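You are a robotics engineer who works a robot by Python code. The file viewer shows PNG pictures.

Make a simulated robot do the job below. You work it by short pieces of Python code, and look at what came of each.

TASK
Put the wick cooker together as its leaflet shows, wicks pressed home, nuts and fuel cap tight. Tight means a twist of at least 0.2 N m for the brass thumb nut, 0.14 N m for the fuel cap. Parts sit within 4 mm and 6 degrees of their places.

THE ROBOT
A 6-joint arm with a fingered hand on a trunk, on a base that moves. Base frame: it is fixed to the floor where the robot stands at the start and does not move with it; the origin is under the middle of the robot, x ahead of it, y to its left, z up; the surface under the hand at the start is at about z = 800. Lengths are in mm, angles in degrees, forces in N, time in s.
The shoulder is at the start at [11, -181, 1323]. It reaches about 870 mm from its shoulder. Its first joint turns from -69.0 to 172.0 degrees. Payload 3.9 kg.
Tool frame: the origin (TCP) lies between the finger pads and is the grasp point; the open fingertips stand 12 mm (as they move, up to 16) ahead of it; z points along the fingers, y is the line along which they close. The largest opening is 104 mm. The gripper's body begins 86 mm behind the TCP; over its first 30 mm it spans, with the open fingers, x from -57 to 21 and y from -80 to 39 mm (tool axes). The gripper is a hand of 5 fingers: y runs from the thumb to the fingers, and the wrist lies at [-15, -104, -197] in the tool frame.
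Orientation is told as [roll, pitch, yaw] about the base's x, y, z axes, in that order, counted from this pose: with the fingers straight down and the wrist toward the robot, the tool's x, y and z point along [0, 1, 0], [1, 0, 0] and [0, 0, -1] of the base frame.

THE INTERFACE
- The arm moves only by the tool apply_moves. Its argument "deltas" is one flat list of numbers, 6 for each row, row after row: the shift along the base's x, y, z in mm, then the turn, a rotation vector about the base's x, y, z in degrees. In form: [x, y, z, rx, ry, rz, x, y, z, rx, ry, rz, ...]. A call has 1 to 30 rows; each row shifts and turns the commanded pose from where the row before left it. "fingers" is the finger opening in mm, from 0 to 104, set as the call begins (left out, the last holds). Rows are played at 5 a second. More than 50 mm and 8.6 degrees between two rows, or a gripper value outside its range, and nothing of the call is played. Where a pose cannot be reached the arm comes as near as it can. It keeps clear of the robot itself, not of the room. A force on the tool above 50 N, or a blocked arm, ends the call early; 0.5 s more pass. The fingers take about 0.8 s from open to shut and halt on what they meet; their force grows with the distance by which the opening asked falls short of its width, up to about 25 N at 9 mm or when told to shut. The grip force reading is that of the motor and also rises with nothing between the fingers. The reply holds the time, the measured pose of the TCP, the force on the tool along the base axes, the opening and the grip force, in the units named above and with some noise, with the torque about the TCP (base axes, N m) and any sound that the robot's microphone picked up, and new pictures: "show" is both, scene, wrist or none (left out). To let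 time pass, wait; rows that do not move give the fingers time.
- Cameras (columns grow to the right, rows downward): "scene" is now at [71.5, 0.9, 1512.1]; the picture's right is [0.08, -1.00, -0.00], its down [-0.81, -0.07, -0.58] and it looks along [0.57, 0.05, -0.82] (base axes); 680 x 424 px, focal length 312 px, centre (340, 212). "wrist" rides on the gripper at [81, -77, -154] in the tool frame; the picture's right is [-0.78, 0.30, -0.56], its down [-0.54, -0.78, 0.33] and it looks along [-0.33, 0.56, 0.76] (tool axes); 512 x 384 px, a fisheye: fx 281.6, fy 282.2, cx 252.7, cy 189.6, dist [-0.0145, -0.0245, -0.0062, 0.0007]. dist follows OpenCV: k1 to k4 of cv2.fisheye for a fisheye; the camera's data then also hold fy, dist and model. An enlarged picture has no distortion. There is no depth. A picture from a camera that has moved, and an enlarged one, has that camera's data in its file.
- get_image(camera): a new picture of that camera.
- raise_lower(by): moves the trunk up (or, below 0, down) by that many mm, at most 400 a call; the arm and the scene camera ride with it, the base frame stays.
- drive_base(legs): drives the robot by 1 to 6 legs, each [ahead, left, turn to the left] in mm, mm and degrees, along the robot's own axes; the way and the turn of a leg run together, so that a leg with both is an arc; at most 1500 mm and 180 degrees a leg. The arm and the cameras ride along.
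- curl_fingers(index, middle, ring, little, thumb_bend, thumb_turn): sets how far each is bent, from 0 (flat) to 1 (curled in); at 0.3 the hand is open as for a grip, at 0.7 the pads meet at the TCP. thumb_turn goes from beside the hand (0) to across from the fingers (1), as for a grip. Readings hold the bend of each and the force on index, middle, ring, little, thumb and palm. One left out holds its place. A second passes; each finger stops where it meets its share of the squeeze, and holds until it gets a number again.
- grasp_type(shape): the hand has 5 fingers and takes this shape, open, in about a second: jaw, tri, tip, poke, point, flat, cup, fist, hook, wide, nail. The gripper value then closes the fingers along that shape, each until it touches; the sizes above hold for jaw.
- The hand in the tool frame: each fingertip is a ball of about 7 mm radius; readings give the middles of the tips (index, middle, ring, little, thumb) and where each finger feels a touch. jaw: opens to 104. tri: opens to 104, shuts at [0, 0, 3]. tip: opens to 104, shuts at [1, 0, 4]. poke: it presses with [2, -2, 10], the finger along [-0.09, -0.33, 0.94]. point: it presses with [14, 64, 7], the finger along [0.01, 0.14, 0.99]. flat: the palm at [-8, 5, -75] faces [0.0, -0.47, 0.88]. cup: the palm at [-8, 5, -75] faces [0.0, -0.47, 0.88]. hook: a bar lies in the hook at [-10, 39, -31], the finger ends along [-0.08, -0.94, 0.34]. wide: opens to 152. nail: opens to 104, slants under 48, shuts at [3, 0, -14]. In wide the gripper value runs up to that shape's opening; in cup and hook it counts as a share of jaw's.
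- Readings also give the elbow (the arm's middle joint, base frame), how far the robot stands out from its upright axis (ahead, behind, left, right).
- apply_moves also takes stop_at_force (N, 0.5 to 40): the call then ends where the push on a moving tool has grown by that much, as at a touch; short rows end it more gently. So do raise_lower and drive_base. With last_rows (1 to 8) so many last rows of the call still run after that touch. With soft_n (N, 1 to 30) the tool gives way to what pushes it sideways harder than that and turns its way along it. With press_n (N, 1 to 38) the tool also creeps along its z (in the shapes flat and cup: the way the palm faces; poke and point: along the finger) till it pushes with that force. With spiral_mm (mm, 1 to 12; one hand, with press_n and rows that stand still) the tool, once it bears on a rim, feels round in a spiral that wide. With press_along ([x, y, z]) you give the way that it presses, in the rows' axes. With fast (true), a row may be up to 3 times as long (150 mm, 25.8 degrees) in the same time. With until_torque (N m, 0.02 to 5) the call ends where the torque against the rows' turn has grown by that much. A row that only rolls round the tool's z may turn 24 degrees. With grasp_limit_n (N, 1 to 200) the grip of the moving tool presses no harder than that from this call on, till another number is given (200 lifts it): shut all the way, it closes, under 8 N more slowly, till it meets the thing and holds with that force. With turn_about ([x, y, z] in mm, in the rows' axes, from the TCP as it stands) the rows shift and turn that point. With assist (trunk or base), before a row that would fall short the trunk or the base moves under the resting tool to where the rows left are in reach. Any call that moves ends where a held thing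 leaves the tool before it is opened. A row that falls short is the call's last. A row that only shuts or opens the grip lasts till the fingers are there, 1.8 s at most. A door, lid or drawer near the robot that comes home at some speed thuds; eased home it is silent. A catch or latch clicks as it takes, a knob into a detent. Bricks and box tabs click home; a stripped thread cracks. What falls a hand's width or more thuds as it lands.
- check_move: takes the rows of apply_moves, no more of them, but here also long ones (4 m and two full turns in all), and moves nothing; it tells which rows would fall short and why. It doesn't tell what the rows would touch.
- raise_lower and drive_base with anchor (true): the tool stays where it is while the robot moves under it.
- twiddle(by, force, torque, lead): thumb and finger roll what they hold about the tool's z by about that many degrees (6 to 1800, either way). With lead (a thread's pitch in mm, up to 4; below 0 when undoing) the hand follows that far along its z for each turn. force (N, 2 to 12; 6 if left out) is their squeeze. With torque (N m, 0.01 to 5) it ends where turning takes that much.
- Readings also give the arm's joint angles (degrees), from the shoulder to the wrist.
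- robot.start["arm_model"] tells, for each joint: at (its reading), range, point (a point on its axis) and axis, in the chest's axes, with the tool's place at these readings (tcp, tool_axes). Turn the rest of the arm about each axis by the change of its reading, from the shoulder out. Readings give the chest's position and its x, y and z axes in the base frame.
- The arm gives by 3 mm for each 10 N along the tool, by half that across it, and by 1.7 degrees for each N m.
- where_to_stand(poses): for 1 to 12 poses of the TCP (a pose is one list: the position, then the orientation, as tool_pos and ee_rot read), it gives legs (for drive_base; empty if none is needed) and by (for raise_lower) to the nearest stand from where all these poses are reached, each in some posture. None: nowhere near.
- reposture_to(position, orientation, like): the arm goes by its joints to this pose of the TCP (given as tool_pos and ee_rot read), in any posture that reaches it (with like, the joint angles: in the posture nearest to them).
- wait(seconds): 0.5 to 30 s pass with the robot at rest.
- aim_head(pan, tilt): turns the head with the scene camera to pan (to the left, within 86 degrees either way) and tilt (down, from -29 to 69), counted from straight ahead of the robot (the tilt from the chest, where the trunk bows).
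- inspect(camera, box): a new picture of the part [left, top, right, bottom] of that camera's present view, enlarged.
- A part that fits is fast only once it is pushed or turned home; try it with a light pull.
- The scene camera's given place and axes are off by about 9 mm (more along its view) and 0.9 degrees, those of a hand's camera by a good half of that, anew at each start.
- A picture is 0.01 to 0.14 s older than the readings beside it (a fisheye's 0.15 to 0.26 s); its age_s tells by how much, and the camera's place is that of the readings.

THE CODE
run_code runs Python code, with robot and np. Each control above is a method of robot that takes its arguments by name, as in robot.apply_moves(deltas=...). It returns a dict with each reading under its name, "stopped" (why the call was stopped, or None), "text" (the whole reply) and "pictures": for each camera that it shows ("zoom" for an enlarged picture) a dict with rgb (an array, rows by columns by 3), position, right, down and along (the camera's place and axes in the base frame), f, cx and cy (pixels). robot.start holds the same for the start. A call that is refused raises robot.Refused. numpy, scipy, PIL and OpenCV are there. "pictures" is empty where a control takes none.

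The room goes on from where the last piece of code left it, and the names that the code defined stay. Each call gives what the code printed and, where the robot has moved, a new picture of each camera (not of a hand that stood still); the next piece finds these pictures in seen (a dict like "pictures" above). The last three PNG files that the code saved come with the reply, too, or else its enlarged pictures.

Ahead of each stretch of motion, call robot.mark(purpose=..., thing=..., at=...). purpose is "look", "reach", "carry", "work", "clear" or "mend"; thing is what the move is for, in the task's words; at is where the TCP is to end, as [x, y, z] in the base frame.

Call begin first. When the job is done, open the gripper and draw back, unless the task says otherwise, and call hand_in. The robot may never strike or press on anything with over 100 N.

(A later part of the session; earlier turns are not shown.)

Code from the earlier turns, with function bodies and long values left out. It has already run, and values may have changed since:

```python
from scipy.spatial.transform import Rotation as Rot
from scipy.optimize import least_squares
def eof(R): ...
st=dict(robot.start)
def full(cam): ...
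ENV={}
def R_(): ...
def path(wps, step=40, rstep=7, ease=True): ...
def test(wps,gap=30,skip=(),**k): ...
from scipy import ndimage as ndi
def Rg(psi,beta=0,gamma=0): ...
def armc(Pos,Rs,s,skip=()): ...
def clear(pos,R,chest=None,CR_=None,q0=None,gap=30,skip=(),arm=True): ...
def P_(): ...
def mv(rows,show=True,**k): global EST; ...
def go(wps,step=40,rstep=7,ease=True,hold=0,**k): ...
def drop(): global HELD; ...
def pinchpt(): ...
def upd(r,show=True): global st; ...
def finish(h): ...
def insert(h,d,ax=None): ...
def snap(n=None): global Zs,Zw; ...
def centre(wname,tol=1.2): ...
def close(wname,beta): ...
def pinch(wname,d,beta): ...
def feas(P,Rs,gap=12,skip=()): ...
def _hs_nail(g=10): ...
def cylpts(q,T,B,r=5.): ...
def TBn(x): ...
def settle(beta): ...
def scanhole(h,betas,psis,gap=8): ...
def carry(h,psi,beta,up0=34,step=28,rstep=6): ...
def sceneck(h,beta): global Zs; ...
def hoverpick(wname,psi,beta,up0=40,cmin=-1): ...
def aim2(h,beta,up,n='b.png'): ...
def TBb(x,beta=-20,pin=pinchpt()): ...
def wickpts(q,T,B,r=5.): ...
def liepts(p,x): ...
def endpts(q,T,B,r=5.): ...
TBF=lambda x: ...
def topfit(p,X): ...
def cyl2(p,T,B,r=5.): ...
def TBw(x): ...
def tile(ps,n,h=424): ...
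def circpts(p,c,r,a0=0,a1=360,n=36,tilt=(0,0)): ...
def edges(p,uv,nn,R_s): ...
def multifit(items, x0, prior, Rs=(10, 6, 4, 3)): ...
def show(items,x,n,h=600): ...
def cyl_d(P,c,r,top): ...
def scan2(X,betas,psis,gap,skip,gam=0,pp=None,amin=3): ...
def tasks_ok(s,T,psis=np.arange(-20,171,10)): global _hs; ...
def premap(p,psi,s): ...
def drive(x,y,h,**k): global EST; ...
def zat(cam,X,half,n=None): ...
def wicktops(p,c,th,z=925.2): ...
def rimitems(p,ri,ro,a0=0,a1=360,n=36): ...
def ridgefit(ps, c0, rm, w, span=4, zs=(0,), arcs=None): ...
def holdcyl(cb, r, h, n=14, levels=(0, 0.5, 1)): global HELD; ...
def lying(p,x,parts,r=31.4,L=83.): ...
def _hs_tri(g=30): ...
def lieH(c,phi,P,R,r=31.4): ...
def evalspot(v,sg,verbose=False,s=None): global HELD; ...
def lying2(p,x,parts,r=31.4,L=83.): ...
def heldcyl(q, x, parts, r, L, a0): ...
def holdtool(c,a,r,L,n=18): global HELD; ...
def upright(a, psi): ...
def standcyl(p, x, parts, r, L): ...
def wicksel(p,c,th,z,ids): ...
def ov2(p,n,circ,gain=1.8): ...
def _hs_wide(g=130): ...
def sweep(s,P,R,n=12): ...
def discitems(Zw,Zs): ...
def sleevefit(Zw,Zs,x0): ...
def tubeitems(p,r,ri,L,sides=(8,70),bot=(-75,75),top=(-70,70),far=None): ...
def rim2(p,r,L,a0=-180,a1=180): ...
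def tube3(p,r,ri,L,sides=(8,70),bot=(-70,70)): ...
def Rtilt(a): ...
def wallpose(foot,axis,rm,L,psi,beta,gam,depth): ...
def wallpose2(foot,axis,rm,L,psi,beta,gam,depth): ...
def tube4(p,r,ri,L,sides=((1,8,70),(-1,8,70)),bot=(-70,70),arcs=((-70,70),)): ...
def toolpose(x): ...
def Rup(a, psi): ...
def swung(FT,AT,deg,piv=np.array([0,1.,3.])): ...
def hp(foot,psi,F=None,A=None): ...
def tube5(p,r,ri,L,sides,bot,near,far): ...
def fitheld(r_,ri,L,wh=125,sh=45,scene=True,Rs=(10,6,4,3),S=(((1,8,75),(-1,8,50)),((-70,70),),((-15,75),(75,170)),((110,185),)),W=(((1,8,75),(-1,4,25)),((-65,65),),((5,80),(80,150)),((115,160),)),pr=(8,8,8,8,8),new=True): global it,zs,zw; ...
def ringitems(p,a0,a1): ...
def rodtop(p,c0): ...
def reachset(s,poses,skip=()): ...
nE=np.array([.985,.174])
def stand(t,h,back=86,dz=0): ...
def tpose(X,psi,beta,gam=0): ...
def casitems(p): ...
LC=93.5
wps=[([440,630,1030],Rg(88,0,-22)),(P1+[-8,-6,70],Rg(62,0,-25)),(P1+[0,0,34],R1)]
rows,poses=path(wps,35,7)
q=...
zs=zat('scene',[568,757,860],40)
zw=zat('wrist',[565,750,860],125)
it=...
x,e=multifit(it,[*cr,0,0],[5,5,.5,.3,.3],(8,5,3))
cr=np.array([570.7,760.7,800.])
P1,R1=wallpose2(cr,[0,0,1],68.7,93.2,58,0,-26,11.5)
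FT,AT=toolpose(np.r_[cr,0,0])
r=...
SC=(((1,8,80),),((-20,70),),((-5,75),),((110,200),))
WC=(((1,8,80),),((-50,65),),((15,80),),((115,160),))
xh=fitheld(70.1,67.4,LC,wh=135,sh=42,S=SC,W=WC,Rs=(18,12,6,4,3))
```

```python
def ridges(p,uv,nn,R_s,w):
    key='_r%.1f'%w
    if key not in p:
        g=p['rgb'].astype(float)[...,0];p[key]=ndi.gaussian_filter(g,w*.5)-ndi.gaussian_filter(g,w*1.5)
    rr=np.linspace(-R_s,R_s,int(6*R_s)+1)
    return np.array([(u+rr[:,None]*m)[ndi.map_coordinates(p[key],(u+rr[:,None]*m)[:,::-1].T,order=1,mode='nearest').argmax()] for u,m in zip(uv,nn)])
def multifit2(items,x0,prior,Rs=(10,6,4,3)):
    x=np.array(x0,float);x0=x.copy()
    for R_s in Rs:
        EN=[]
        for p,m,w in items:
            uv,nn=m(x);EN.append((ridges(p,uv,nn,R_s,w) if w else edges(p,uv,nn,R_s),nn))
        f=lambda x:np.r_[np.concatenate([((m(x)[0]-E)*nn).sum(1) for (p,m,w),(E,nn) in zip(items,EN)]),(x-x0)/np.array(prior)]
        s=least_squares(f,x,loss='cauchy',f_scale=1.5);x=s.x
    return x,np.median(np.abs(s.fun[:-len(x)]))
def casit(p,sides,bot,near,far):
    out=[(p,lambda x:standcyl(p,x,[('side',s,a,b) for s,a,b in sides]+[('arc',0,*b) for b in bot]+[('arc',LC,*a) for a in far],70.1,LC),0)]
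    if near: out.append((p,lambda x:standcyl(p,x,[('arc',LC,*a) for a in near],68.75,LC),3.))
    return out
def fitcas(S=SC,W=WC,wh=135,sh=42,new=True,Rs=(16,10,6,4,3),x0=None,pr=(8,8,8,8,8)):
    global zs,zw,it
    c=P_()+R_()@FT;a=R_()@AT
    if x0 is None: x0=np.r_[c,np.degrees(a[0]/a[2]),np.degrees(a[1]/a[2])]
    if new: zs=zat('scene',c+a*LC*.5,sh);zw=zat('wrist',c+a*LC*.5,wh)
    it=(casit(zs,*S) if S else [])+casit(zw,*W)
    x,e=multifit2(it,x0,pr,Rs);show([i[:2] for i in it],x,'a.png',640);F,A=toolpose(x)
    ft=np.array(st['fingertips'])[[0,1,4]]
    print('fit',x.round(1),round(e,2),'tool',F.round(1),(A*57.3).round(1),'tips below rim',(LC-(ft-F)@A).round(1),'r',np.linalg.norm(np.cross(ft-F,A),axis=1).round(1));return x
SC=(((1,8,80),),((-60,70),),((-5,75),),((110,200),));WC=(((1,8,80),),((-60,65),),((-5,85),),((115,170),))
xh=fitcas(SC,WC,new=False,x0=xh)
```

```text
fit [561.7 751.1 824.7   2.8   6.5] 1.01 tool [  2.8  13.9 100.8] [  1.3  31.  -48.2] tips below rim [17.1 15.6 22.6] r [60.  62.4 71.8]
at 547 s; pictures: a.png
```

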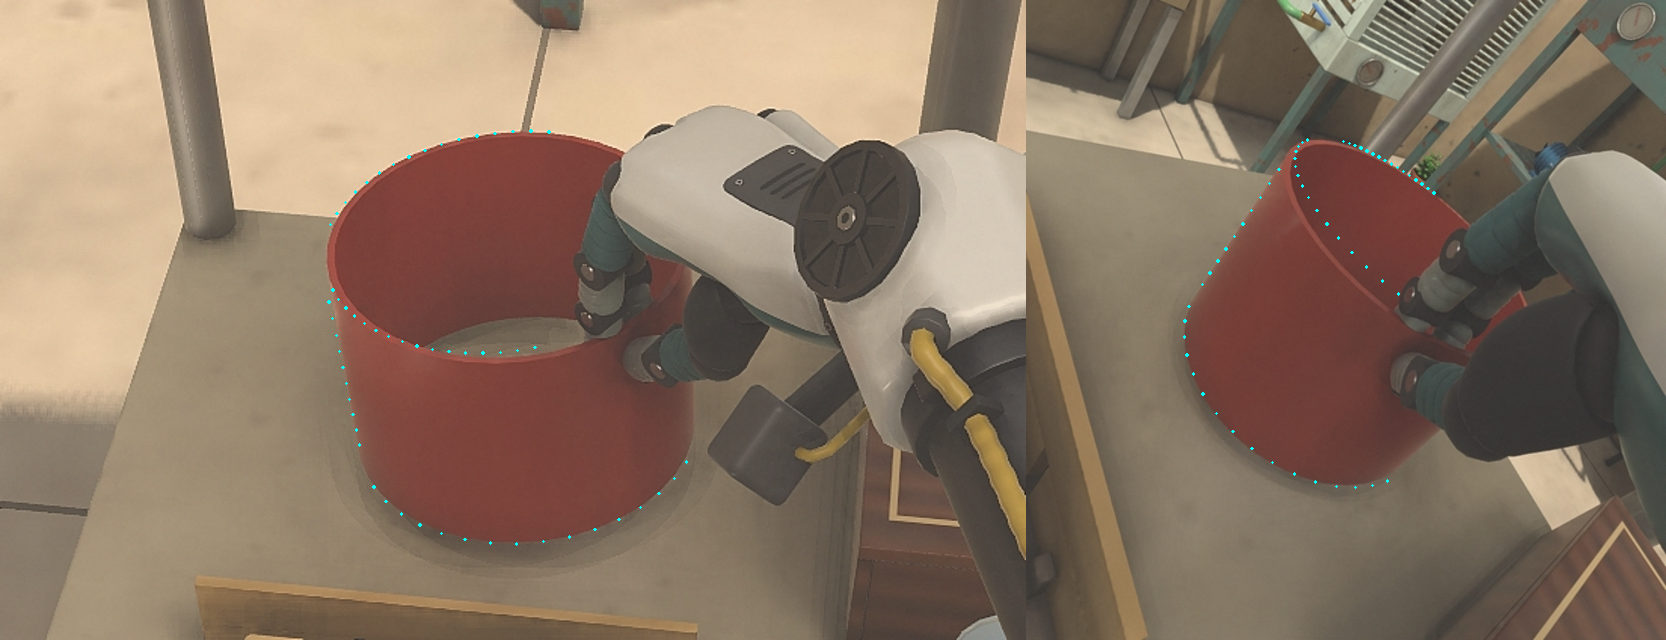

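```python
it=casit(zs,*SC)+casit(zw,*WC);res=[]
for g in (26,29,32):
    for dz in (0,-4,-8):
        A=np.array([0,np.sin(np.radians(g)),-np.cos(np.radians(g))]);rad=np.array([0,np.cos(np.radians(g)),np.sin(np.radians(g))])
        F=np.array([0,-1.5,3.])+68.7*rad-A*(LC-11.5-dz);c=P_()+R_()@F;a=R_()@A
        x,e=multifit2(it,np.r_[c,np.degrees(a[:2]/a[2])],(8,8,8,8,8),(10,6,4,3));res.append((e,x));print(g,dz,x.round(1),round(e,2))
xh=fitcas(SC,WC,new=False,x0=min(res,key=lambda t:t[0])[1],Rs=(4,3))
```

```text
26 0 [561.8 751.2 824.6   2.7   6.4] 1.04
26 -4 [561.9 751.5 824.3   2.8   6. ] 0.97
26 -8 [561.9 751.5 824.3   2.7   6. ] 1.0
29 0 [561.7 751.  824.7   2.8   6.5] 1.01
29 -4 [561.8 751.2 824.6   2.7   6.3] 1.01
29 -8 [562.  751.6 824.2   2.7   5.8] 0.98
32 0 [561.9 751.5 824.3   2.7   6. ] 1.02
32 -4 [561.8 751.4 824.4   2.8   6.1] 1.02
32 -8 [559.2 749.8 817.7   3.7   6.1] 1.41
fit [561.6 751.  824.8   2.9   6.5] 1.18 tool [  2.8  13.8 100.7] [  1.2  31.1 -48.1] tips below rim [17.2 15.7 22.8] r [60.  62.3 71.8]
at 547 s; pictures: a.png
```

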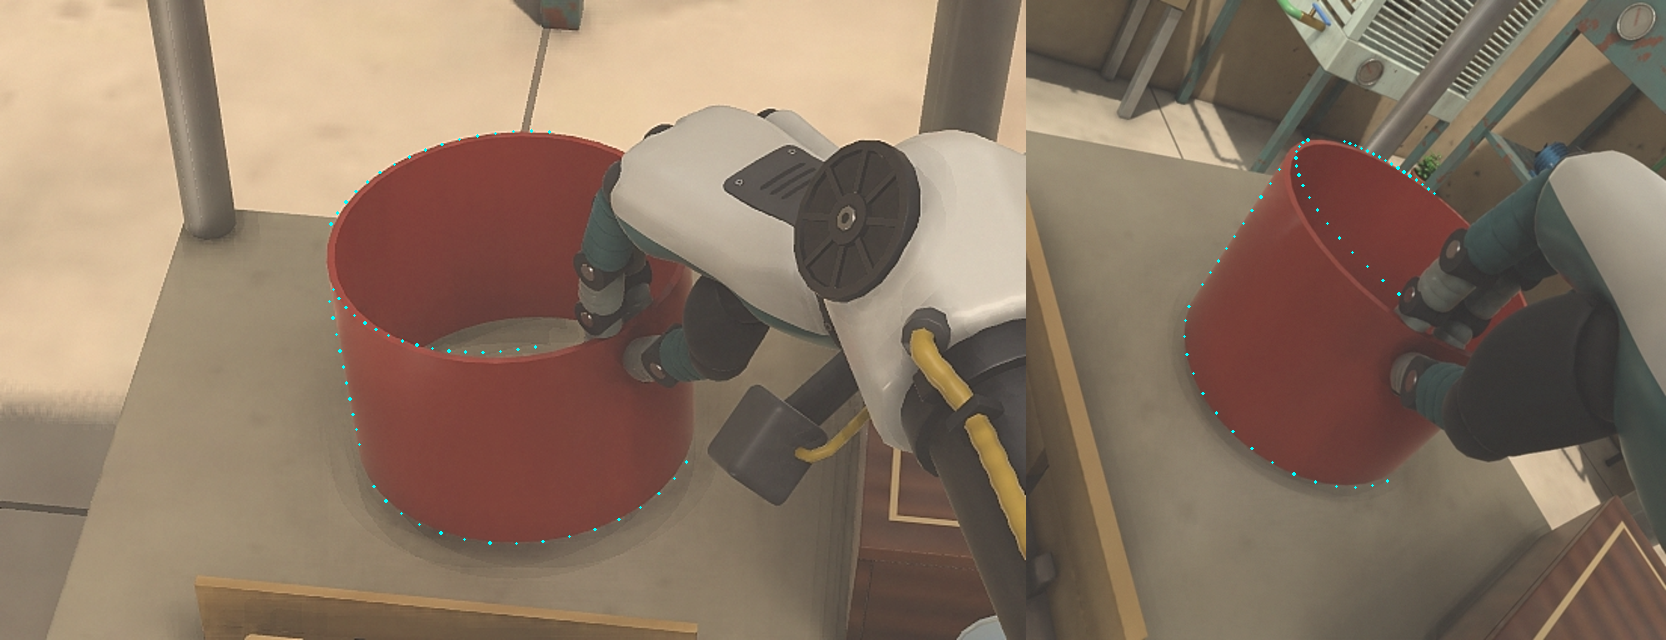

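```python
def curvedist(p,x,r,h,pts):
    uv,_=standcyl(p,x,[('arc',h,a,a+30) for a in range(-120,120,30)],r,LC);d=np.linalg.norm(uv[None]-pts[:,None],axis=2);i=np.clip(d.argmin(1),1,len(uv)-3)
    t=uv[i+2]-uv[i-1];n=np.c_[t[:,1],-t[:,0]]/np.linalg.norm(t,axis=1)[:,None];return ((pts-uv[i])*n).sum(1)
ps=np.array([(345,303),(400,344),(470,359),(540,354),(590,340)])/(640/424);pw=(np.array([(1296,202),(1330,258),(1370,303),(1395,322)])-[1026,0])/1.25
x=xh.copy()
for R_s in (8,6,4,3):
    EN=[(m,edges(p,*m(x),R_s),m(x)[1]) for p,m,w in it if not w]
    f=lambda x:np.r_[np.concatenate([((m(x)[0]-E)*nn).sum(1) for m,E,nn in EN]),4*curvedist(zs,x,68.75,LC,ps),4*curvedist(zw,x,68.75,LC,pw)]
    s_=least_squares(f,x,loss='soft_l1');x=s_.x;print(x.round(1),np.median(np.abs(s_.fun)),(s_.fun[-9:]/4).round(1))
xh=fitcas(SC,WC,new=False,x0=x,Rs=(3,2))
```

```text
[566.6 756.4 819.3   0.9   2.3] 1.412293293247812 [ 0.  -1.5 -4.  -6.3 -6.8  1.9  0.4  1.4  0.2]
[566.5 756.2 819.4   0.9   2.4] 1.4870378233139219 [ 0.  -1.5 -4.1 -6.3 -6.8  1.9  0.5  1.5  0.3]
[566.7 756.3 819.2   1.    2.4] 1.4260017461871735 [ 0.  -1.4 -4.  -6.2 -6.6  2.   0.5  1.5  0.3]
[566.9 756.4 819.    1.    2.4] 1.2411820737944754 [ 0.1 -1.4 -3.9 -6.1 -6.6  2.1  0.5  1.5  0.3]
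fit [563.6 753.4 822.4   2.    4.4] 1.02 tool [  2.4  15.5 104.1] [  0.8  29.1 -49.3] tips below rim [12.8 11.1 17.8] r [60.1 62.1 72. ]
at 547 s; pictures: a.png
```

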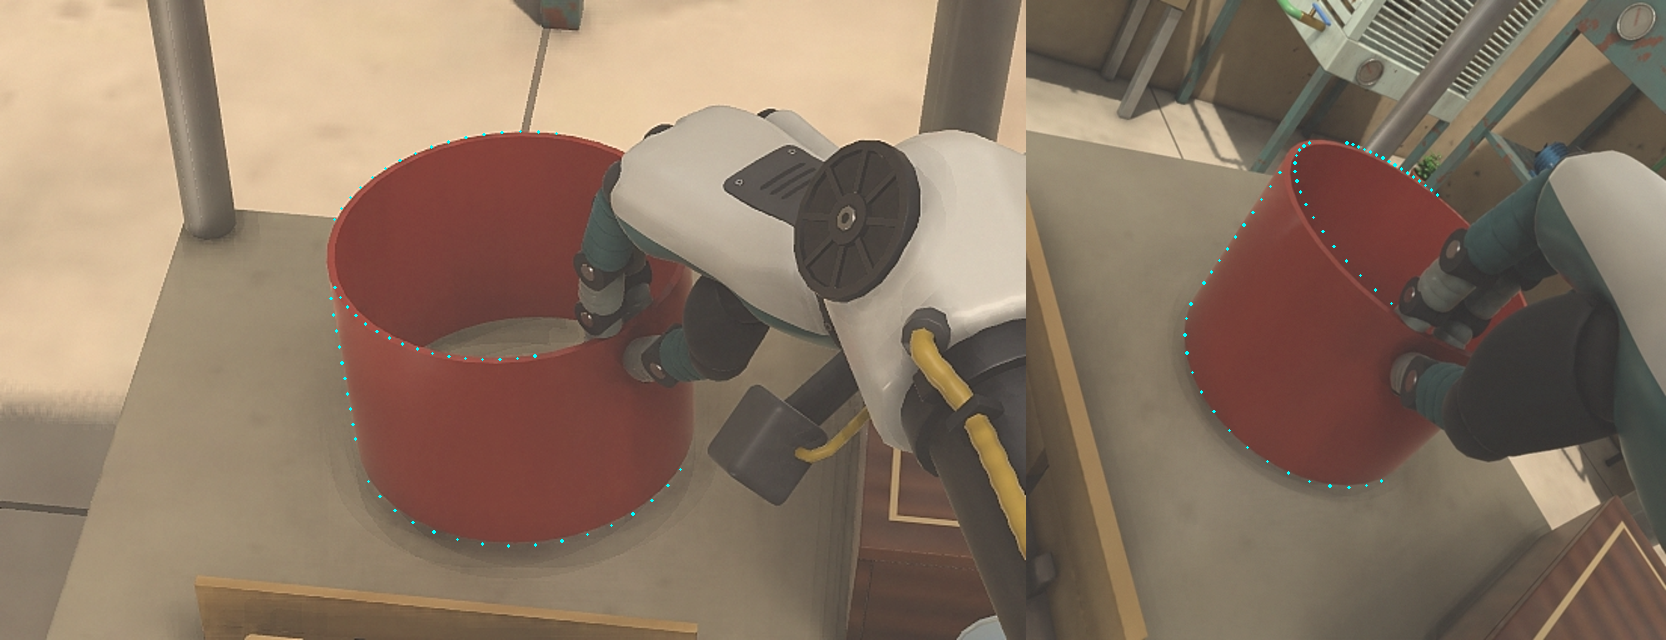

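```python
def casit2(p,sides,bot,near,far):
    out=[(p,lambda x:standcyl(p,x,[('side',s,a,b) for s,a,b in sides]+[('arc',0,*b) for b in bot]+[('arc',x[5],*a) for a in far],70.1,x[5]),0)]
    if near: out.append((p,lambda x:standcyl(p,x,[('arc',x[5],*a) for a in near],68.75,x[5]),3.))
    return out
ims=[]
for p,pts,S_ in ((zs,ps,(((1,8,80),(-1,8,25)),((-70,75),),((-15,80),),((105,195),))),(zw,pw,(((1,8,80),(-1,5,20)),((-70,70),),((-5,85),),((105,175),)))):
    it1=casit2(p,*S_);x=np.r_[xh,92.]
    for R_s in (8,6,4,3):
        EN=[(m,edges(p,*m(x),R_s),m(x)[1]) for _,m,w in it1 if not w]
        f=lambda x:np.r_[np.concatenate([((m(x)[0]-E)*nn).sum(1) for m,E,nn in EN]),4*curvedist(p,x,68.75,x[5],pts),(x[:3]-xh[:3])/10]
        s_=least_squares(f,x,loss='soft_l1');x=s_.x
    x,e=multifit2(it1,x,[8,8,8,8,8,8],(3,2));F,A=toolpose(x);ft=np.array(st['fingertips'])[[0,1,4]]
    print(x.round(1),round(e,2),F.round(1),(A*57.3).round(1),'below rim',(x[5]-(ft-F)@A).round(1),'r',np.linalg.norm(np.cross(ft-F,A),axis=1).round(1))
    ims+=[(p,(lambda m,xx:lambda x:m(xx))(m,x)) for _,m,w in it1]
show(ims,0,'a.png',640)
```

```text
[569.  755.4 818.7   1.7   3.9  92.7] 0.25 [ -1.1  18.1 109.4] [  0.8  28.6 -49.6] below rim [ 8.   6.4 12.9] r [64.5 65.3 76. ]
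[564.4 755.1 821.7   0.6   4.2  92.4] 0.15 [  2.7  17.  105.6] [  1.9  28.4 -49.7] below rim [10.2  8.9 15.2] r [60.9 63.4 73. ]
at 547 s; pictures: a.png
```

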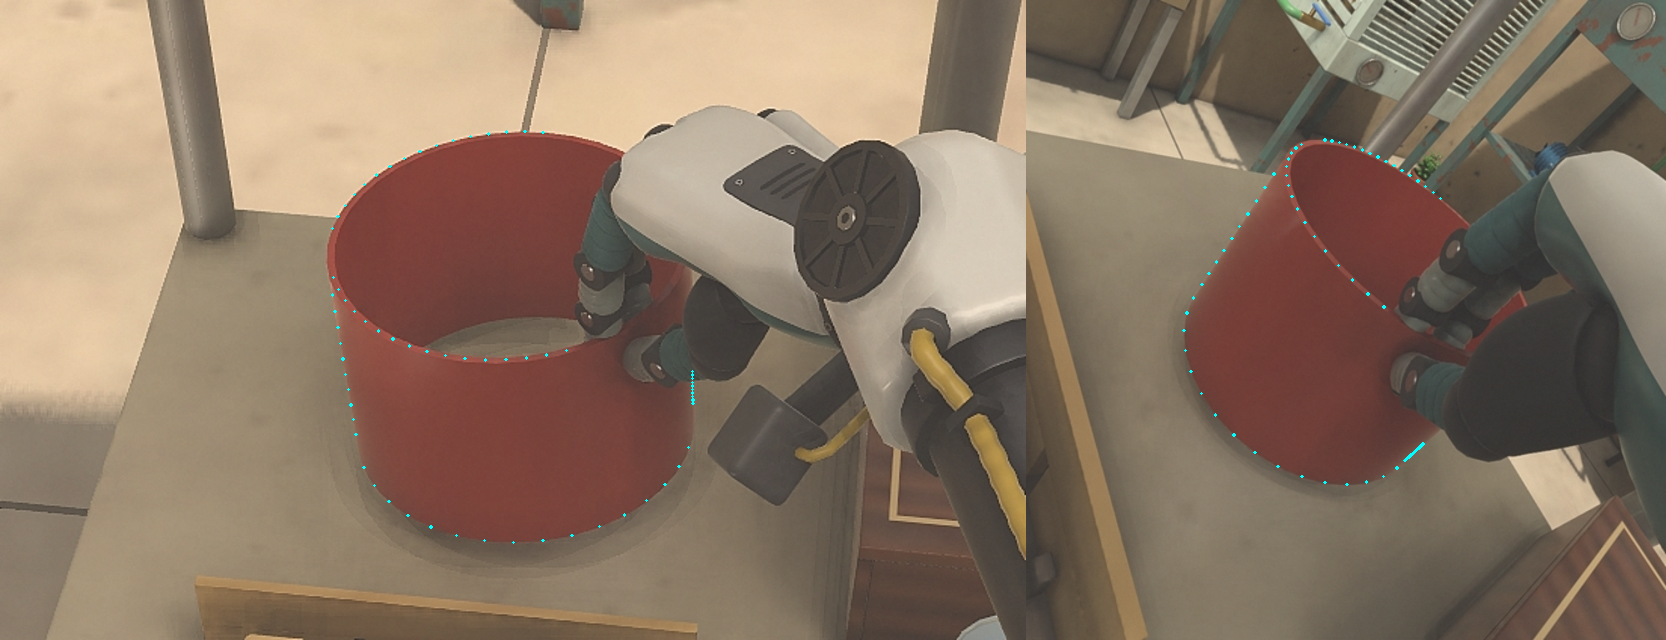

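```python
LC=92.5;FT=np.array([2.7,17.,105.6]);AT=np.array([1.9,28.4,-49.7]);AT/=np.linalg.norm(AT);F2,A2=FT,AT
ENV.pop('red',None);holdtool(FT+AT*LC/2,AT,70.1,LC,n=28)
def arcposes(s0,s1,n=14):
    dh=np.radians(s1[2]-s0[2]);d=np.array(s1[:2])-s0[:2];out=[]
    for t in np.linspace(0,1,n):
        if abs(dh)<1e-4: p=np.array(s0[:2])+t*d
        else:
            k=np.sin(t*dh/2)/np.sin(dh/2);a=(t-1)*dh/2;p=np.array(s0[:2])+k*np.array([[np.cos(a),-np.sin(a)],[np.sin(a),np.cos(a)]])@d
        out.append((p[0],p[1],s0[2]+t*np.degrees(dh),0))
    return out
def sweep2(stands,P,R,gap=2,skip=()):
    s0=st['robot x, y, heading'];x0,y0,h0=s0;out=[];prev=s0
    for s in stands:
        for ss in arcposes(prev,s):
            Rz=Rot.from_euler('z',ss[2]-h0,degrees=True).as_matrix();Pp=Rz@(P-[x0,y0,0])+[ss[0],ss[1],0]
            c=clear(Pp,Rz@R,gap=gap,arm=False,skip=skip)[0][0]
            out.append((c[0],c[1],round(armc(Pp[None],(Rz@R)[None],ss,skip)[1][0]),round(222-np.array(ss[:2])@nE)))
        prev=s
    return out
for S8 in (stand(300,-10,130),stand(260,-10,180),stand(300,-10,180)):
    Pc,Rc=hp([413.2,-77.4,1052],20)
    print(S8,reachset(S8,[hp([413.2,-77.4,z],20) for z in (900,980,1052)]))
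    Pp,psi=premap(Pc,20,S8);Rp=Rup(AT,psi);print(Pp.round(),psi)
    print(sweep2([S8],Pp,Rp))
```

```text
(np.float64(-180.25), np.float64(272.88), -10, 0) (array([30.7, 31.8, 27.6]), array([[ 18.2,  28.1,   0. ,  92.2,  64.8, -52.7, -35. ],
       [ 21.9,  31.7,   0. , 100.2,  62.3, -59. , -23.7],
       [ 27.9,  34.3,   0. , 104.4,  61.9, -65.7, -15.9]]))
[ 459.  685. 1135.] 69.1
[(179, 'pole1', 132, 304), (173, 'leaf', 133, 299), (145, 'leaf', 142, 297), (123, 'leaf', 146, 295), (89, 'leaf', 156, 295), (52, 'leaf', 168, 296), (-2, 'leaf', 182, 298), (-13, 'leaf', 178, 302), (7, 'leaf', 181, 307), (31, 'leaf', 187, 314), (60, 'leaf', 202, 322), (43, 'rodB', 220, 331), (25, 'rodB', 245, 341), (29, 'rodB', 265, 352)]
(np.float64(-222.54000000000002), np.float64(224.78000000000003), -10, 0) (array([33.4, 35.7, 31.6]), array([[ 23.9,  17.2,   0. ,  88.3,  53.9, -55.4, -34.9],
       [ 28. ,  19. ,   0. ,  96.3,  50.7, -63.6, -24.9],
       [ 34.1,  20.3,   0. , 100.4,  49.6, -71.3, -18. ]]))
[ 450.  749. 1135.] 69.1
[(150, 'pole1', 119, 304), (171, 'pole1', 119, 302), (173, 'leaf', 119, 302), (148, 'leaf', 124, 303), (115, 'leaf', 139, 306), (77, 'leaf', 150, 311), (25, 'leaf', 164, 317), (-11, 'leaf', 181, 325), (0, 'leaf', 183, 334), (25, 'leaf', 184, 345), (54, 'leaf', 195, 357), (50, 'rodB', 216, 371), (25, 'rodB', 245, 386), (29, 'rodB', 265, 402)]
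(np.float64(-229.5), np.float64(264.18), -10, 0) (array([32.8, 40. , 38.2]), array([[ 27.6,  21.5,   0. ,  81.2,  60.8, -54.8, -39.7],
       [ 31.1,  23.6,   0. ,  89.6,  57.2, -62. , -29. ],
       [ 36.7,  25. ,   0. ,  93.8,  55.7, -69.1, -21.8]]))
[ 485.  728. 1135.] 69.1
[(133, 'pole1', 137, 304), (164, 'pole1', 137, 303), (139, 'leaf', 137, 304), (118, 'leaf', 143, 306), (87, 'leaf', 148, 310), (52, 'leaf', 158, 315), (6, 'leaf', 172, 322), (-22, 'leaf', 188, 329), (-9, 'leaf', 185, 338), (18, 'leaf', 187, 349), (50, 'leaf', 198, 360), (46, 'rodB', 218, 373), (25, 'rodB', 245, 387), (29, 'rodB', 266, 402)]
at 547 s; pictures: none, as the robot has not moved
```

```python
S8=stand(300,-10,140);Pc,Rc=hp([413.2,-77.4,1055],20);Pp,psi=premap(Pc,20,S8);Rp=Rup(AT,psi);print(Pp.round(),psi)
for mid in (stand(440,14,200),stand(440,10,210),stand(420,10,220)):
    sw=sweep2([mid,S8],Pp,Rp);print(np.round(mid),sorted(sw)[:1],min(a[0] for a in sw if a[1]=='leaf'),min(a[3] for a in sw))
wps=[hp([562,755,880],58),hp([530,752,1000],63),(Pp,Rp)]
ok,cl=test(wps,gap=2,step=24,rstep=5)
rows,poses=path(wps,24,5);q=st['joint angles']
for pp,RR in poses:
    c,q,e=clear(pp,RR,gap=2,q0=q);print(pp.round(),c[0],q.round(),round(e,1))
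```

```text
[ 464.  694. 1138.] 69.1
[-274.  399.   14.    0.] [(28, 'rodL', 258, 367)] 92 304
[-283.  397.   10.    0.] [(28, 'rodL', 255, 374)] 89 304
[-290.  375.   10.    0.] [(28, 'rodL', 250, 382)] 86 304
12 rows; every row is in reach ; clear [(33, 'rack', 'hand81'), (73, 'wbox', 'hand40'), (75, 'wbox', 'hand88'), (102, 'sauc0', 'arm')] q [ 30.  33.   0. 103.  61. -67. -17.]
[534. 700. 920.] (34, 'rack', 'hand81') [ 29.  20.   0.  68.  53. -43. -39.] 0.0
[533. 697. 943.] (33, 'rack', 'hand81') [ 28.  22.   0.  73.  56. -44. -37.] 0.0
[532. 694. 965.] (35, 'rack', 'hand81') [ 28.  23.   0.  76.  56. -46. -35.] 0.0
[530. 693. 987.] (47, 'rack', 'hand81') [ 28.  25.   0.  80.  55. -48. -32.] 0.0
[ 526.  692. 1009.] (63, 'rack', 'hand81') [ 28.  26.   0.  83.  55. -51. -29.] 0.0
[ 522.  691. 1031.] (82, 'rack', 'hand81') [ 28.  27.   0.  86.  55. -53. -26.] 0.0
[ 516.  690. 1053.] (102, 'rack', 'hand81') [ 28.  28.   0.  89.  55. -56. -24.] 0.0
[ 509.  689. 1074.] (119, 'sauc0', 'arm') [ 29.  29.   0.  92.  56. -59. -22.] 0.0
[ 500.  689. 1095.] (124, 'sauc0', 'arm') [ 29.  30.   0.  95.  57. -61. -20.] 0.0
[ 487.  691. 1113.] (127, 'sauc0', 'arm') [ 30.  31.   0.  98.  58. -64. -19.] 0.0
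[ 472.  693. 1130.] (130, 'sauc0', 'arm') [ 30.  32.   0. 102.  60. -66. -17.] 0.0
[ 464.  694. 1138.] (132, 'sauc0', 'arm') [ 30.  33.   0. 103.  61. -67. -17.] 0.0
at 547 s; pictures: scene, wrist
```

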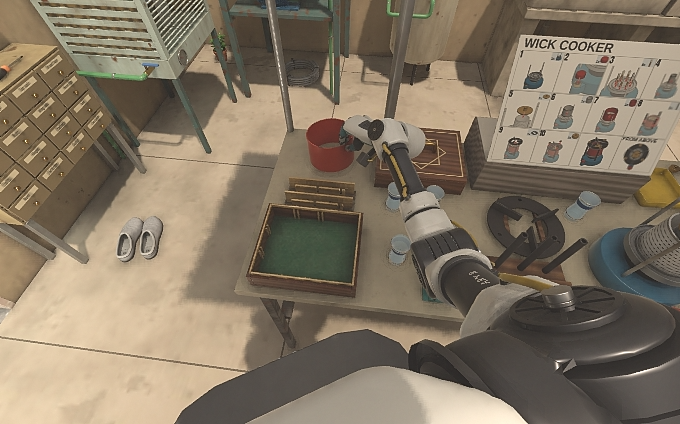

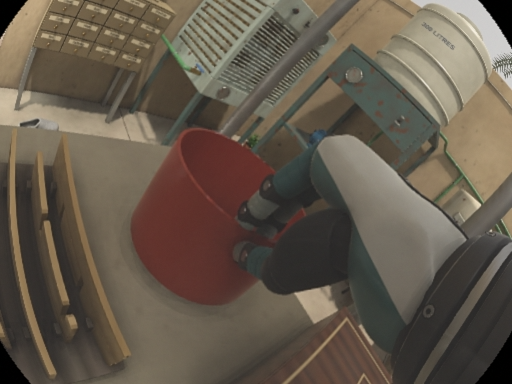

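```python
WC=(((1,8,80),(-1,5,20)),((-70,70),),((-5,85),),((105,175),))
r=go([hp([563,756,865],58)],step=18,rstep=3,hold=3,grasp_limit_n=24)
print(r.get('touch'),r['fingertips'],r['finger forces'])
xh=fitcas(None,WC,Rs=(8,5,3,2))
```

```text
t 549.2 pos [532.2, 693.5, 949.1] rot [2.2, -30.2, 58.0] F [0.07, 0.03, -2.02] M [-0.11, 0.07, 0.0] gap 1.6 ff [11.3, 10.2, 0.0, 0.1, 22.2, 0.0]  
[[6.4, 3.4, -0.3], [-10.8, 0.8, 0.8], None, None, [-1.7, -4.0, 4.0]] [[5.3, 5.2, 4.4], [-9.3, 5.9, 3.2], [-24.8, -4.8, -65.3], [-37.0, -4.1, -71.2], [-3.4, -8.3, 2.1]] [11.3, 10.2, 0.0, 0.1, 22.2, 0.0]
fit [561.8 745.2 872.7  -2.2   6. ] 1.04 tool [-1.5 12.1 94.7] [  6.9  32.  -47. ] tips below rim [21.4 21.8 28.1] r [56.5 58.9 69.6]
at 549 s; pictures: scene, wrist, a.png
```

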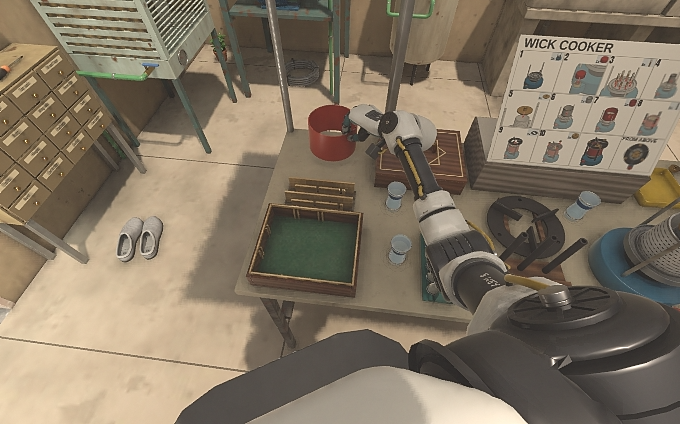

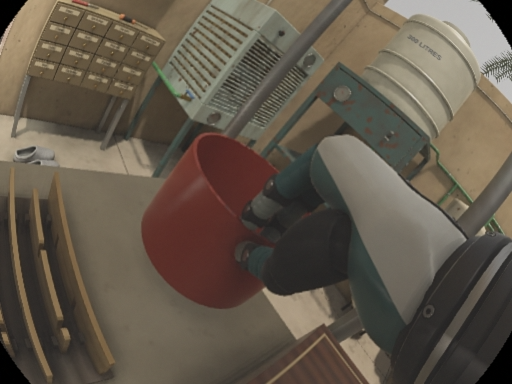

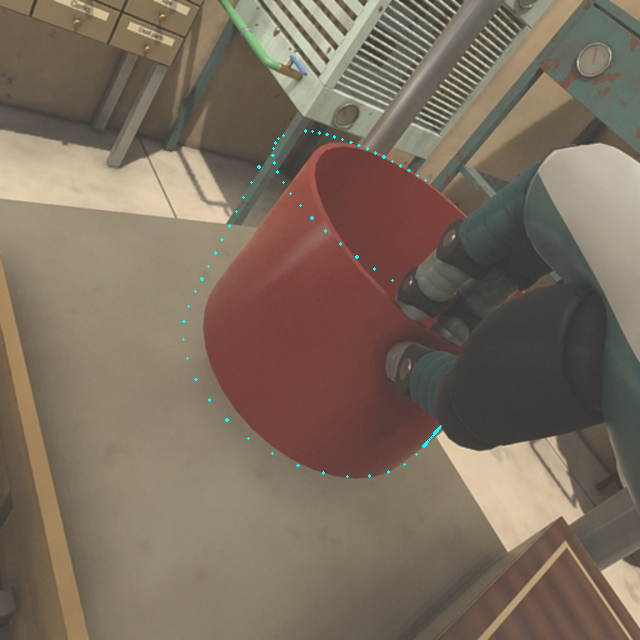

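```python
def rededges(p,uv,nn,R_s):
    if '_red' not in p:
        g=p['rgb'].astype(float);p['_red']=ndi.gaussian_filter(np.clip((g[...,0]-g[...,1])/(g[...,0]+10),.15,.45),.8)
    rr=np.linspace(-R_s,R_s,int(6*R_s)+1);E=[]
    for u,m in zip(uv,nn):
        Q=u+rr[:,None]*m;v=ndi.map_coordinates(p['_red'],Q[:,::-1].T,order=1,mode='nearest');E.append(Q[np.abs(np.gradient(v)).argmax()])
    return np.array(E)
def multifit2(items,x0,prior,Rs=(10,6,4,3),extra=None):
    x=np.array(x0,float);x0=x.copy()
    for R_s in Rs:
        EN=[]
        for p,m,w in items:
            uv,nn=m(x);EN.append((ridges(p,uv,nn,R_s,w) if w else rededges(p,uv,nn,R_s),nn))
        f=lambda x:np.r_[np.concatenate([((m(x)[0]-E)*nn).sum(1) for (p,m,w),(E,nn) in zip(items,EN)]),(x-x0)/np.array(prior)]
        s=least_squares(f,x,loss='soft_l1' if R_s>8 else 'cauchy',f_scale=1.5);x=s.x
    return x,np.median(np.abs(s.fun[:-len(x)]))
WC=(((1,8,80),(-1,5,20)),((-70,70),),((5,85),),((105,175),))
xh=fitcas(None,WC,new=False,Rs=(26,18,12,8,5,3,2))
SC=(((1,8,80),),((-50,75),),((-5,80),),((105,195),))
x,e=multifit2(casit(zs,*SC),xh,[8]*5,(14,8,5,3,2));print(x,e,toolpose(x)[0],toolpose(x)[1]*57.3)
```

```text
fit [573.4 752.4 865.3   1.   -1.6] 0.28 tool [ -8.  19. 107.] [  0.2  28.1 -49.9] tips below rim [ 9.8  8.5 14.4] r [63.7 62.3 75.3]
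[573.  754.2 864.8   0.5  -1.4] 0.1474080351864211 [ -6.8  19.8 108.1] [  0.7  28.  -50. ]
at 549 s; pictures: a.png
```

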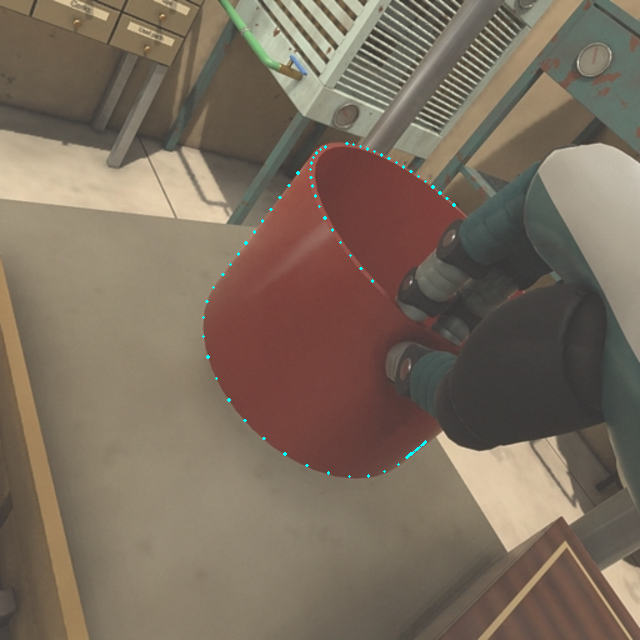

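```python
FT,AT=toolpose(xh);F2,A2=FT,AT;holdtool(FT+AT*LC/2,AT,70.1,LC,n=28)
Pc,Rc=hp([413.2,-77.4,1058],20);Pp,psi=premap(Pc,20,S8);Rp=Rup(AT,psi)
wps=[hp([540,750,995],62),(Pp,Rp)]
ok,cl=test(wps,gap=2,step=24,rstep=5)
robot.mark(purpose="carry",thing="red casing",at=[round(v) for v in Pc])
if ok and cl>20:
    r=go(wps,step=24,rstep=5,hold=2)
    print(r.get('touch'),r['finger forces'])
    if not r['stopped']: xh=fitcas(None,WC,Rs=(26,18,12,8,5,3,2))
```

```text
11 rows; every row is in reach ; clear [(43, 'rack', 'hand81'), (69, 'wbox', 'hand88'), (102, 'sauc0', 'arm'), (115, 'sauc1', 'arm')] q [ 28.  31.   0. 107.  56. -68. -14.]
t 552.1 pos [450.6, 695.6, 1144.3] rot [0.0, -29.3, 69.3] F [0.1, -0.15, -1.98] M [-0.16, 0.01, 0.03] gap 0.3 ff [9.3, 14.8, 0.1, 0.1, 23.3, 0.0]  
[[10.0, 1.1, -2.3], [-10.0, 4.1, 1.7], None, None, [-2.7, -3.7, 3.8]] [9.3, 14.8, 0.1, 0.1, 23.3, 0.0]
fit [ 462.1  763.  1053.1    4.5   -3.8] 1.39 tool [ 12.7  13.9 111.2] [ -5.5  26.2 -50.7] tips below rim [ 1.3 -1.3  4.6] r [59.3 56.8 70.3]
at 552 s; pictures: scene, wrist, a.png
```

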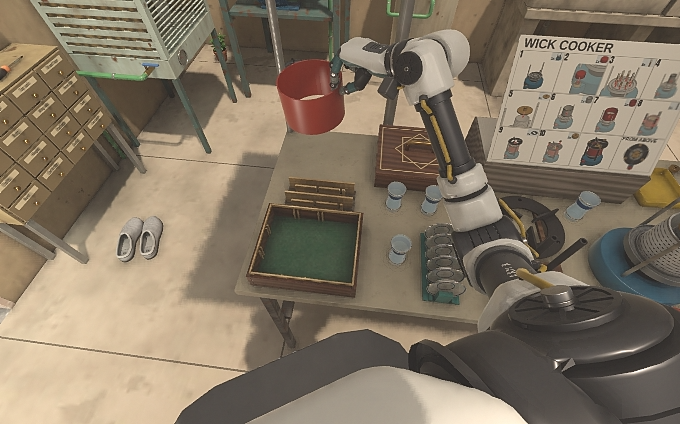

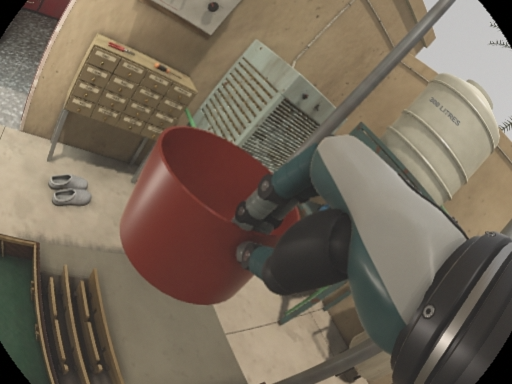

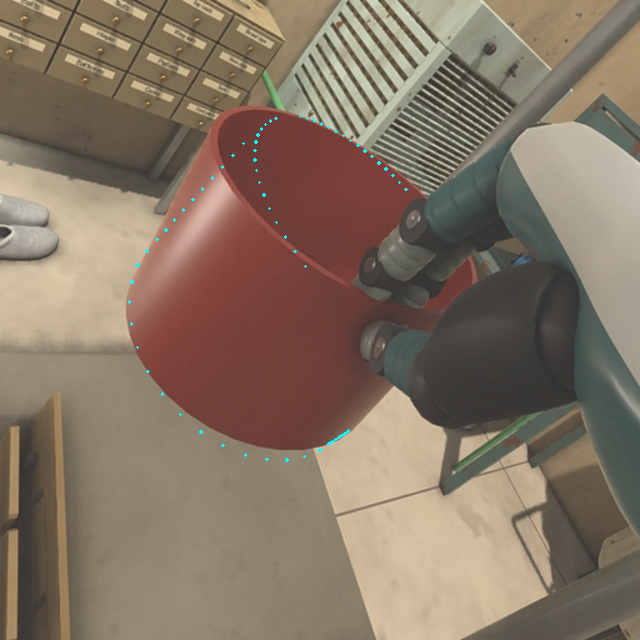

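```python
def caspose(g,yaw,depth=11.5):
    A=np.array([0,np.sin(np.radians(g)),-np.cos(np.radians(g))]);rad=np.array([0,np.cos(np.radians(g)),np.sin(np.radians(g))])
    rad=rad*np.cos(np.radians(yaw))+np.array([1.,0,0])*np.sin(np.radians(yaw))
    return np.array([-2,-1.5,3.])+68.7*rad-A*(LC-depth),A
def fitcas2(new=True,W=None,S=None,sh=42):
    global zs,zw,it,FT,AT,F2,A2
    c=P_()+R_()@FT;a=R_()@AT
    if new: zs=zat('scene',c+a*LC*.5,sh);zw=zat('wrist',c+a*LC*.5,135)
    it=casit(zw,*(W or WC));res=[]
    for yaw in (-12,-6,0,6,12,18):
        F,A=caspose(29,yaw);c=P_()+R_()@F;a=R_()@A
        x,e=multifit2(it,np.r_[c,np.degrees(a[:2]/a[2])],(6,6,6,5,5),(14,9,6,4,3,2));res.append((e,x))
    e,x=min(res,key=lambda t:t[0]);F,A=toolpose(x);ft=np.array(st['fingertips'])[[0,1,4]]
    print('fit',x.round(1),round(e,2),'tool',F.round(1),(A*57.3).round(1),'tips below rim',(LC-(ft-F)@A).round(1),'r',np.linalg.norm(np.cross(ft-F,A),axis=1).round(1))
    al=[i[:2] for i in it]
    if S:
        its=casit(zs,*S);xs_,es=multifit2(its,x,[6]*5,(10,6,4,3,2));print('scene',xs_.round(1),round(es,2));al=[(p,(lambda m:lambda x:m(xs_))(m)) for p,m,w in its]+al
    show(al,x,'a.png',640);FT,AT=F,A;F2,A2=F,A;return x
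xh=fitcas2(new=False,S=SC);print(st['fingertips'])
```

```text
fit [ 463.2  761.7 1057.1   -4.4    3.3] 0.24 tool [ 11.2  15.2 107.3] [  5.3  29.3 -49. ] tips below rim [ 9.4 10.  15.9] r [64.2 66.1 77.2]
scene [ 462.5  759.4 1058.2   -3.7    4.2] 0.39
[[9.8, 3.5, 3.0], [-8.3, 6.9, 3.8], [-24.8, -4.8, -65.3], [-37.0, -4.1, -71.2], [-3.4, -8.3, 2.1]]
at 552 s; pictures: a.png
```

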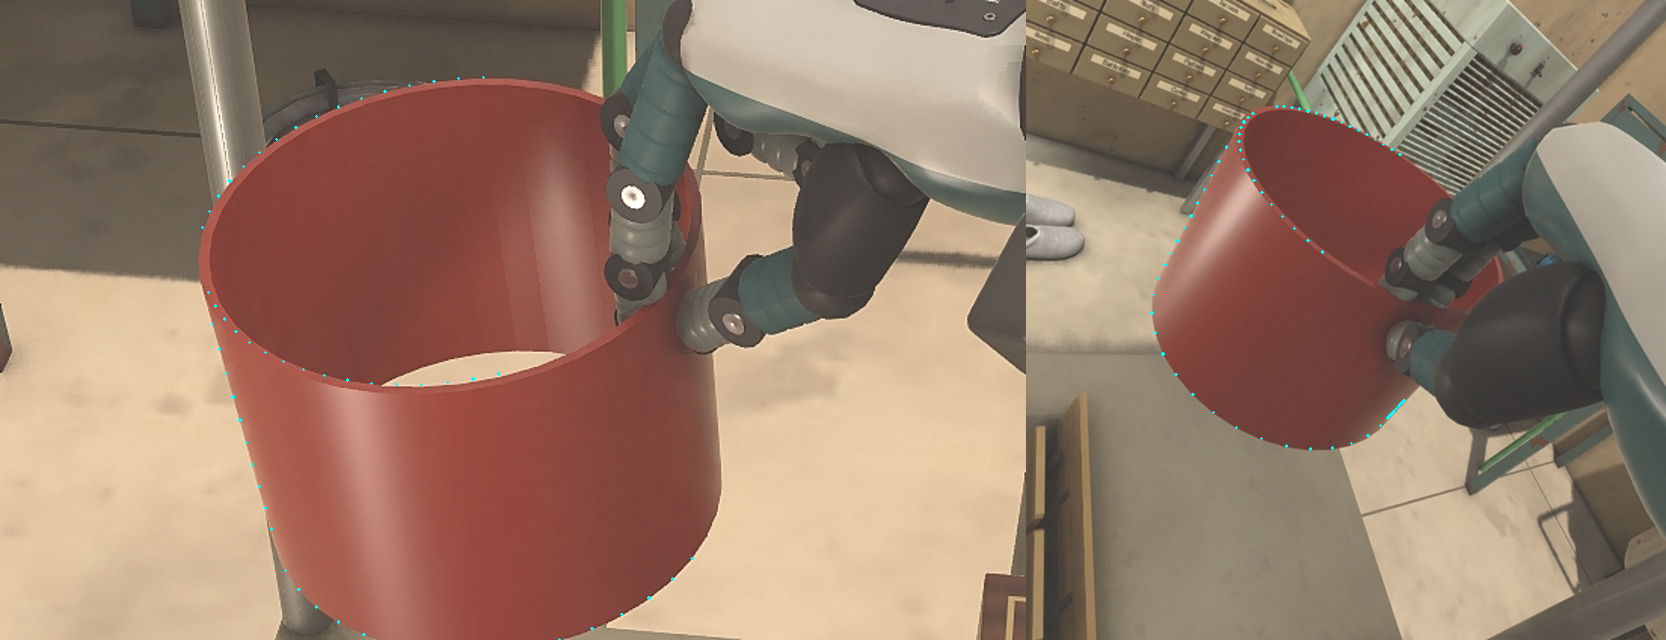

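```python
def leg2(s0,s1):
    th=np.radians(s1[2]-s0[2]);d=np.array(s1[:2])-s0[:2];a=-np.radians(s0[2])-th/2
    v=np.array([[np.cos(a),-np.sin(a)],[np.sin(a),np.cos(a)]])@d/np.sinc(th/2/np.pi);return [round(float(v[0]),1),round(float(v[1]),1),round(float(s1[2]-s0[2]),1)]
holdtool(FT+AT*LC/2,AT,70.1,LC,n=28)
mid=stand(440,14,185);sw=sweep2([mid,S8],P_(),R_());print(sorted(sw)[:2],min(a[0] for a in sw if a[1]=='leaf'))
legs=[leg2(st['robot x, y, heading'],mid),leg2(mid,S8)];print(legs)
if min(a[0] for a in sw)>18:
    r=upd(robot.drive_base(legs=legs));EST=np.array(r['tool_pos']);print(r['robot x, y, heading'],r.get('touch'))
    r=upd(robot.wait(seconds=0.6))
    xh=fitcas2()
    tile([full('scene'),full('wrist')],'b.png',560)
```

```text
[(25, 'rodL', 277, 362), (28, 'rodL', 272, 363)] 94
[[-132.5, -79.9, -25.1], [64.6, -133.4, -24.0]]
t 555.7 pos [350.5, -90.6, 1144.5] rot [0.3, -29.5, 20.5] F [-0.3, 0.1, -1.1] M [-0.08, 0.07, 0.0] gap 0.0 ff [4.0, 11.8, 0.0, 0.0, 14.3, 0.1]  
[-186.2, 271.5, -9.5] [[5.5, -1.3, -7.2], [-11.8, 5.6, 1.6], None, None, [-8.3, -1.0, 2.7]]
t 556.3 pos [349.5, -91.7, 1145.5] rot [0.3, -29.6, 20.5] F [-0.05, 0.19, -1.78] M [-0.01, 0.01, -0.01] gap 0.0 ff [0.0, 0.1, 0.0, 0.0, 0.1, 0.0]  
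fit [ 407.3  -43.4 1065.5   -2.3   -1.3] 0.88 tool [ 23.8  21.6 103.3] [ -0.1  26.1 -51. ] tips below rim [14.5 11.3 -2.2] r [79.  71.1 69. ]
at 558 s; pictures: scene, wrist, a.png, b.png
```

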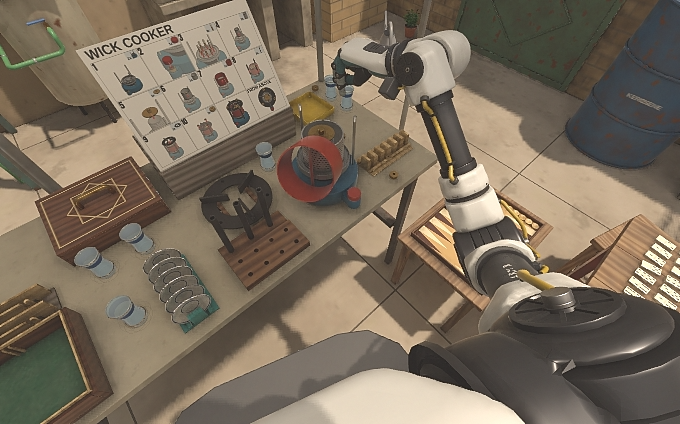

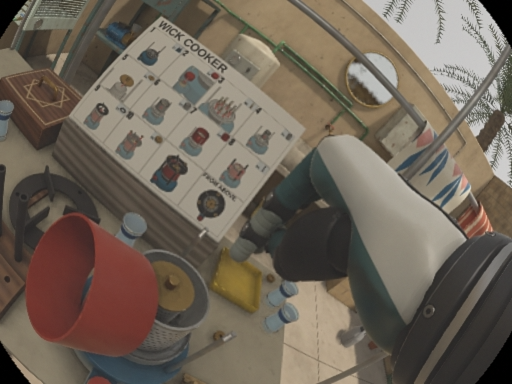

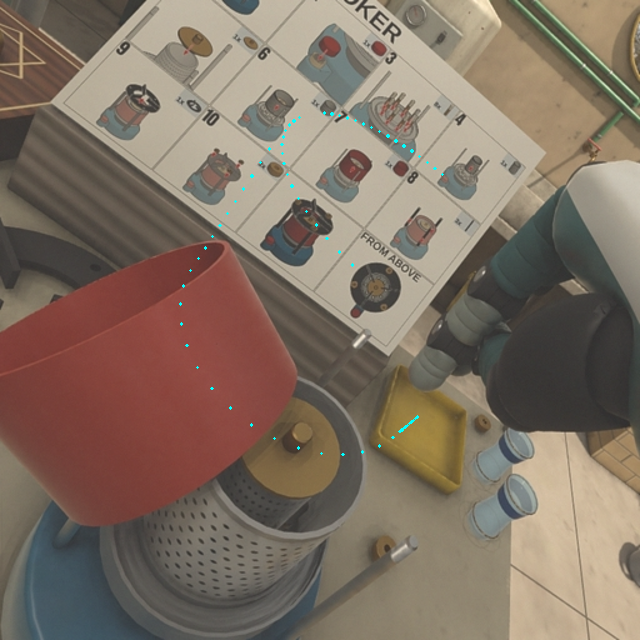

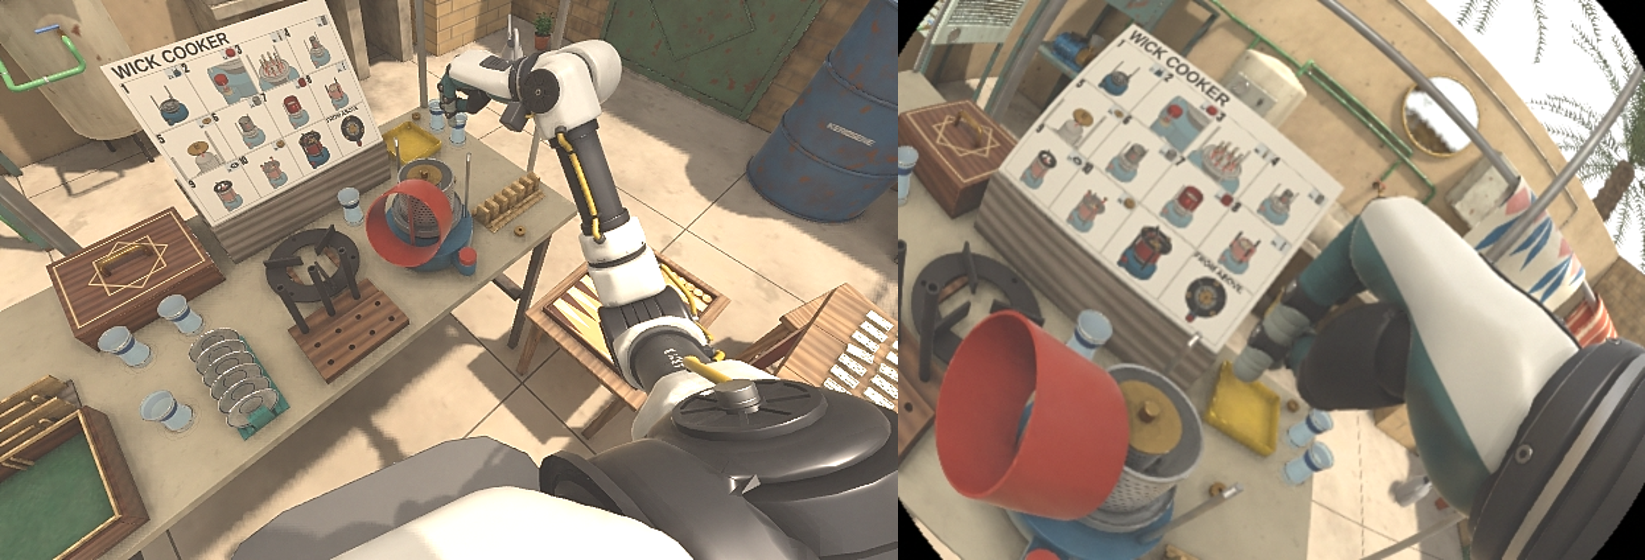

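```python
drop();print(st['text'][-700:])
zs=zat('scene',[380,-20,950],48);zw=zat('wrist',[370,-20,970],125)
tile([zs,zw],'a.png',760)
zs2=zat('scene',[400,-60,940],34);tile([zs2],'b.png',900)
```

```text
0.2, -0.3]
mean force: [-0.05, 0.19, -1.78]
moment: [-0.01, 0.01, -0.01]
finger_gap: 0.0
gripper_force: 23.9
shape: tri
bend: [0.75, 0.72, 1.0, 1.0, 0.8, 1.0]
finger forces: [0.0, 0.1, 0.0, 0.0, 0.1, 0.0]
fingertips: [[4.7, -11.3, -1.1], [-8.5, 2.0, 2.2], [-24.8, -4.8, -65.3], [-37.0, -4.1, -71.2], [-12.7, 12.4, -7.7]]
joint angles: [29.2, 30.8, 0.0, 107.8, 55.7, -69.0, -13.6]
elbow: [-73.6, -105.1, 1086.0]
trunk travel left (down, up): [-425.0, 32.0]
robot x, y, heading: [-186.2, 271.6, -9.5]
stands out: [622.0, 313.0, 289.0, 423.0]
chest position: [-215.2, 272.1, 1322.3]
chest axes: [[0.9861, -0.1661, -0.0045], [0.1661, 0.9861, 0.0032], [0.0039, -0.0039, 1.0]]
head pan, tilt: [-22.1, 53.9]
at 558 s; pictures: a.png, b.png
```

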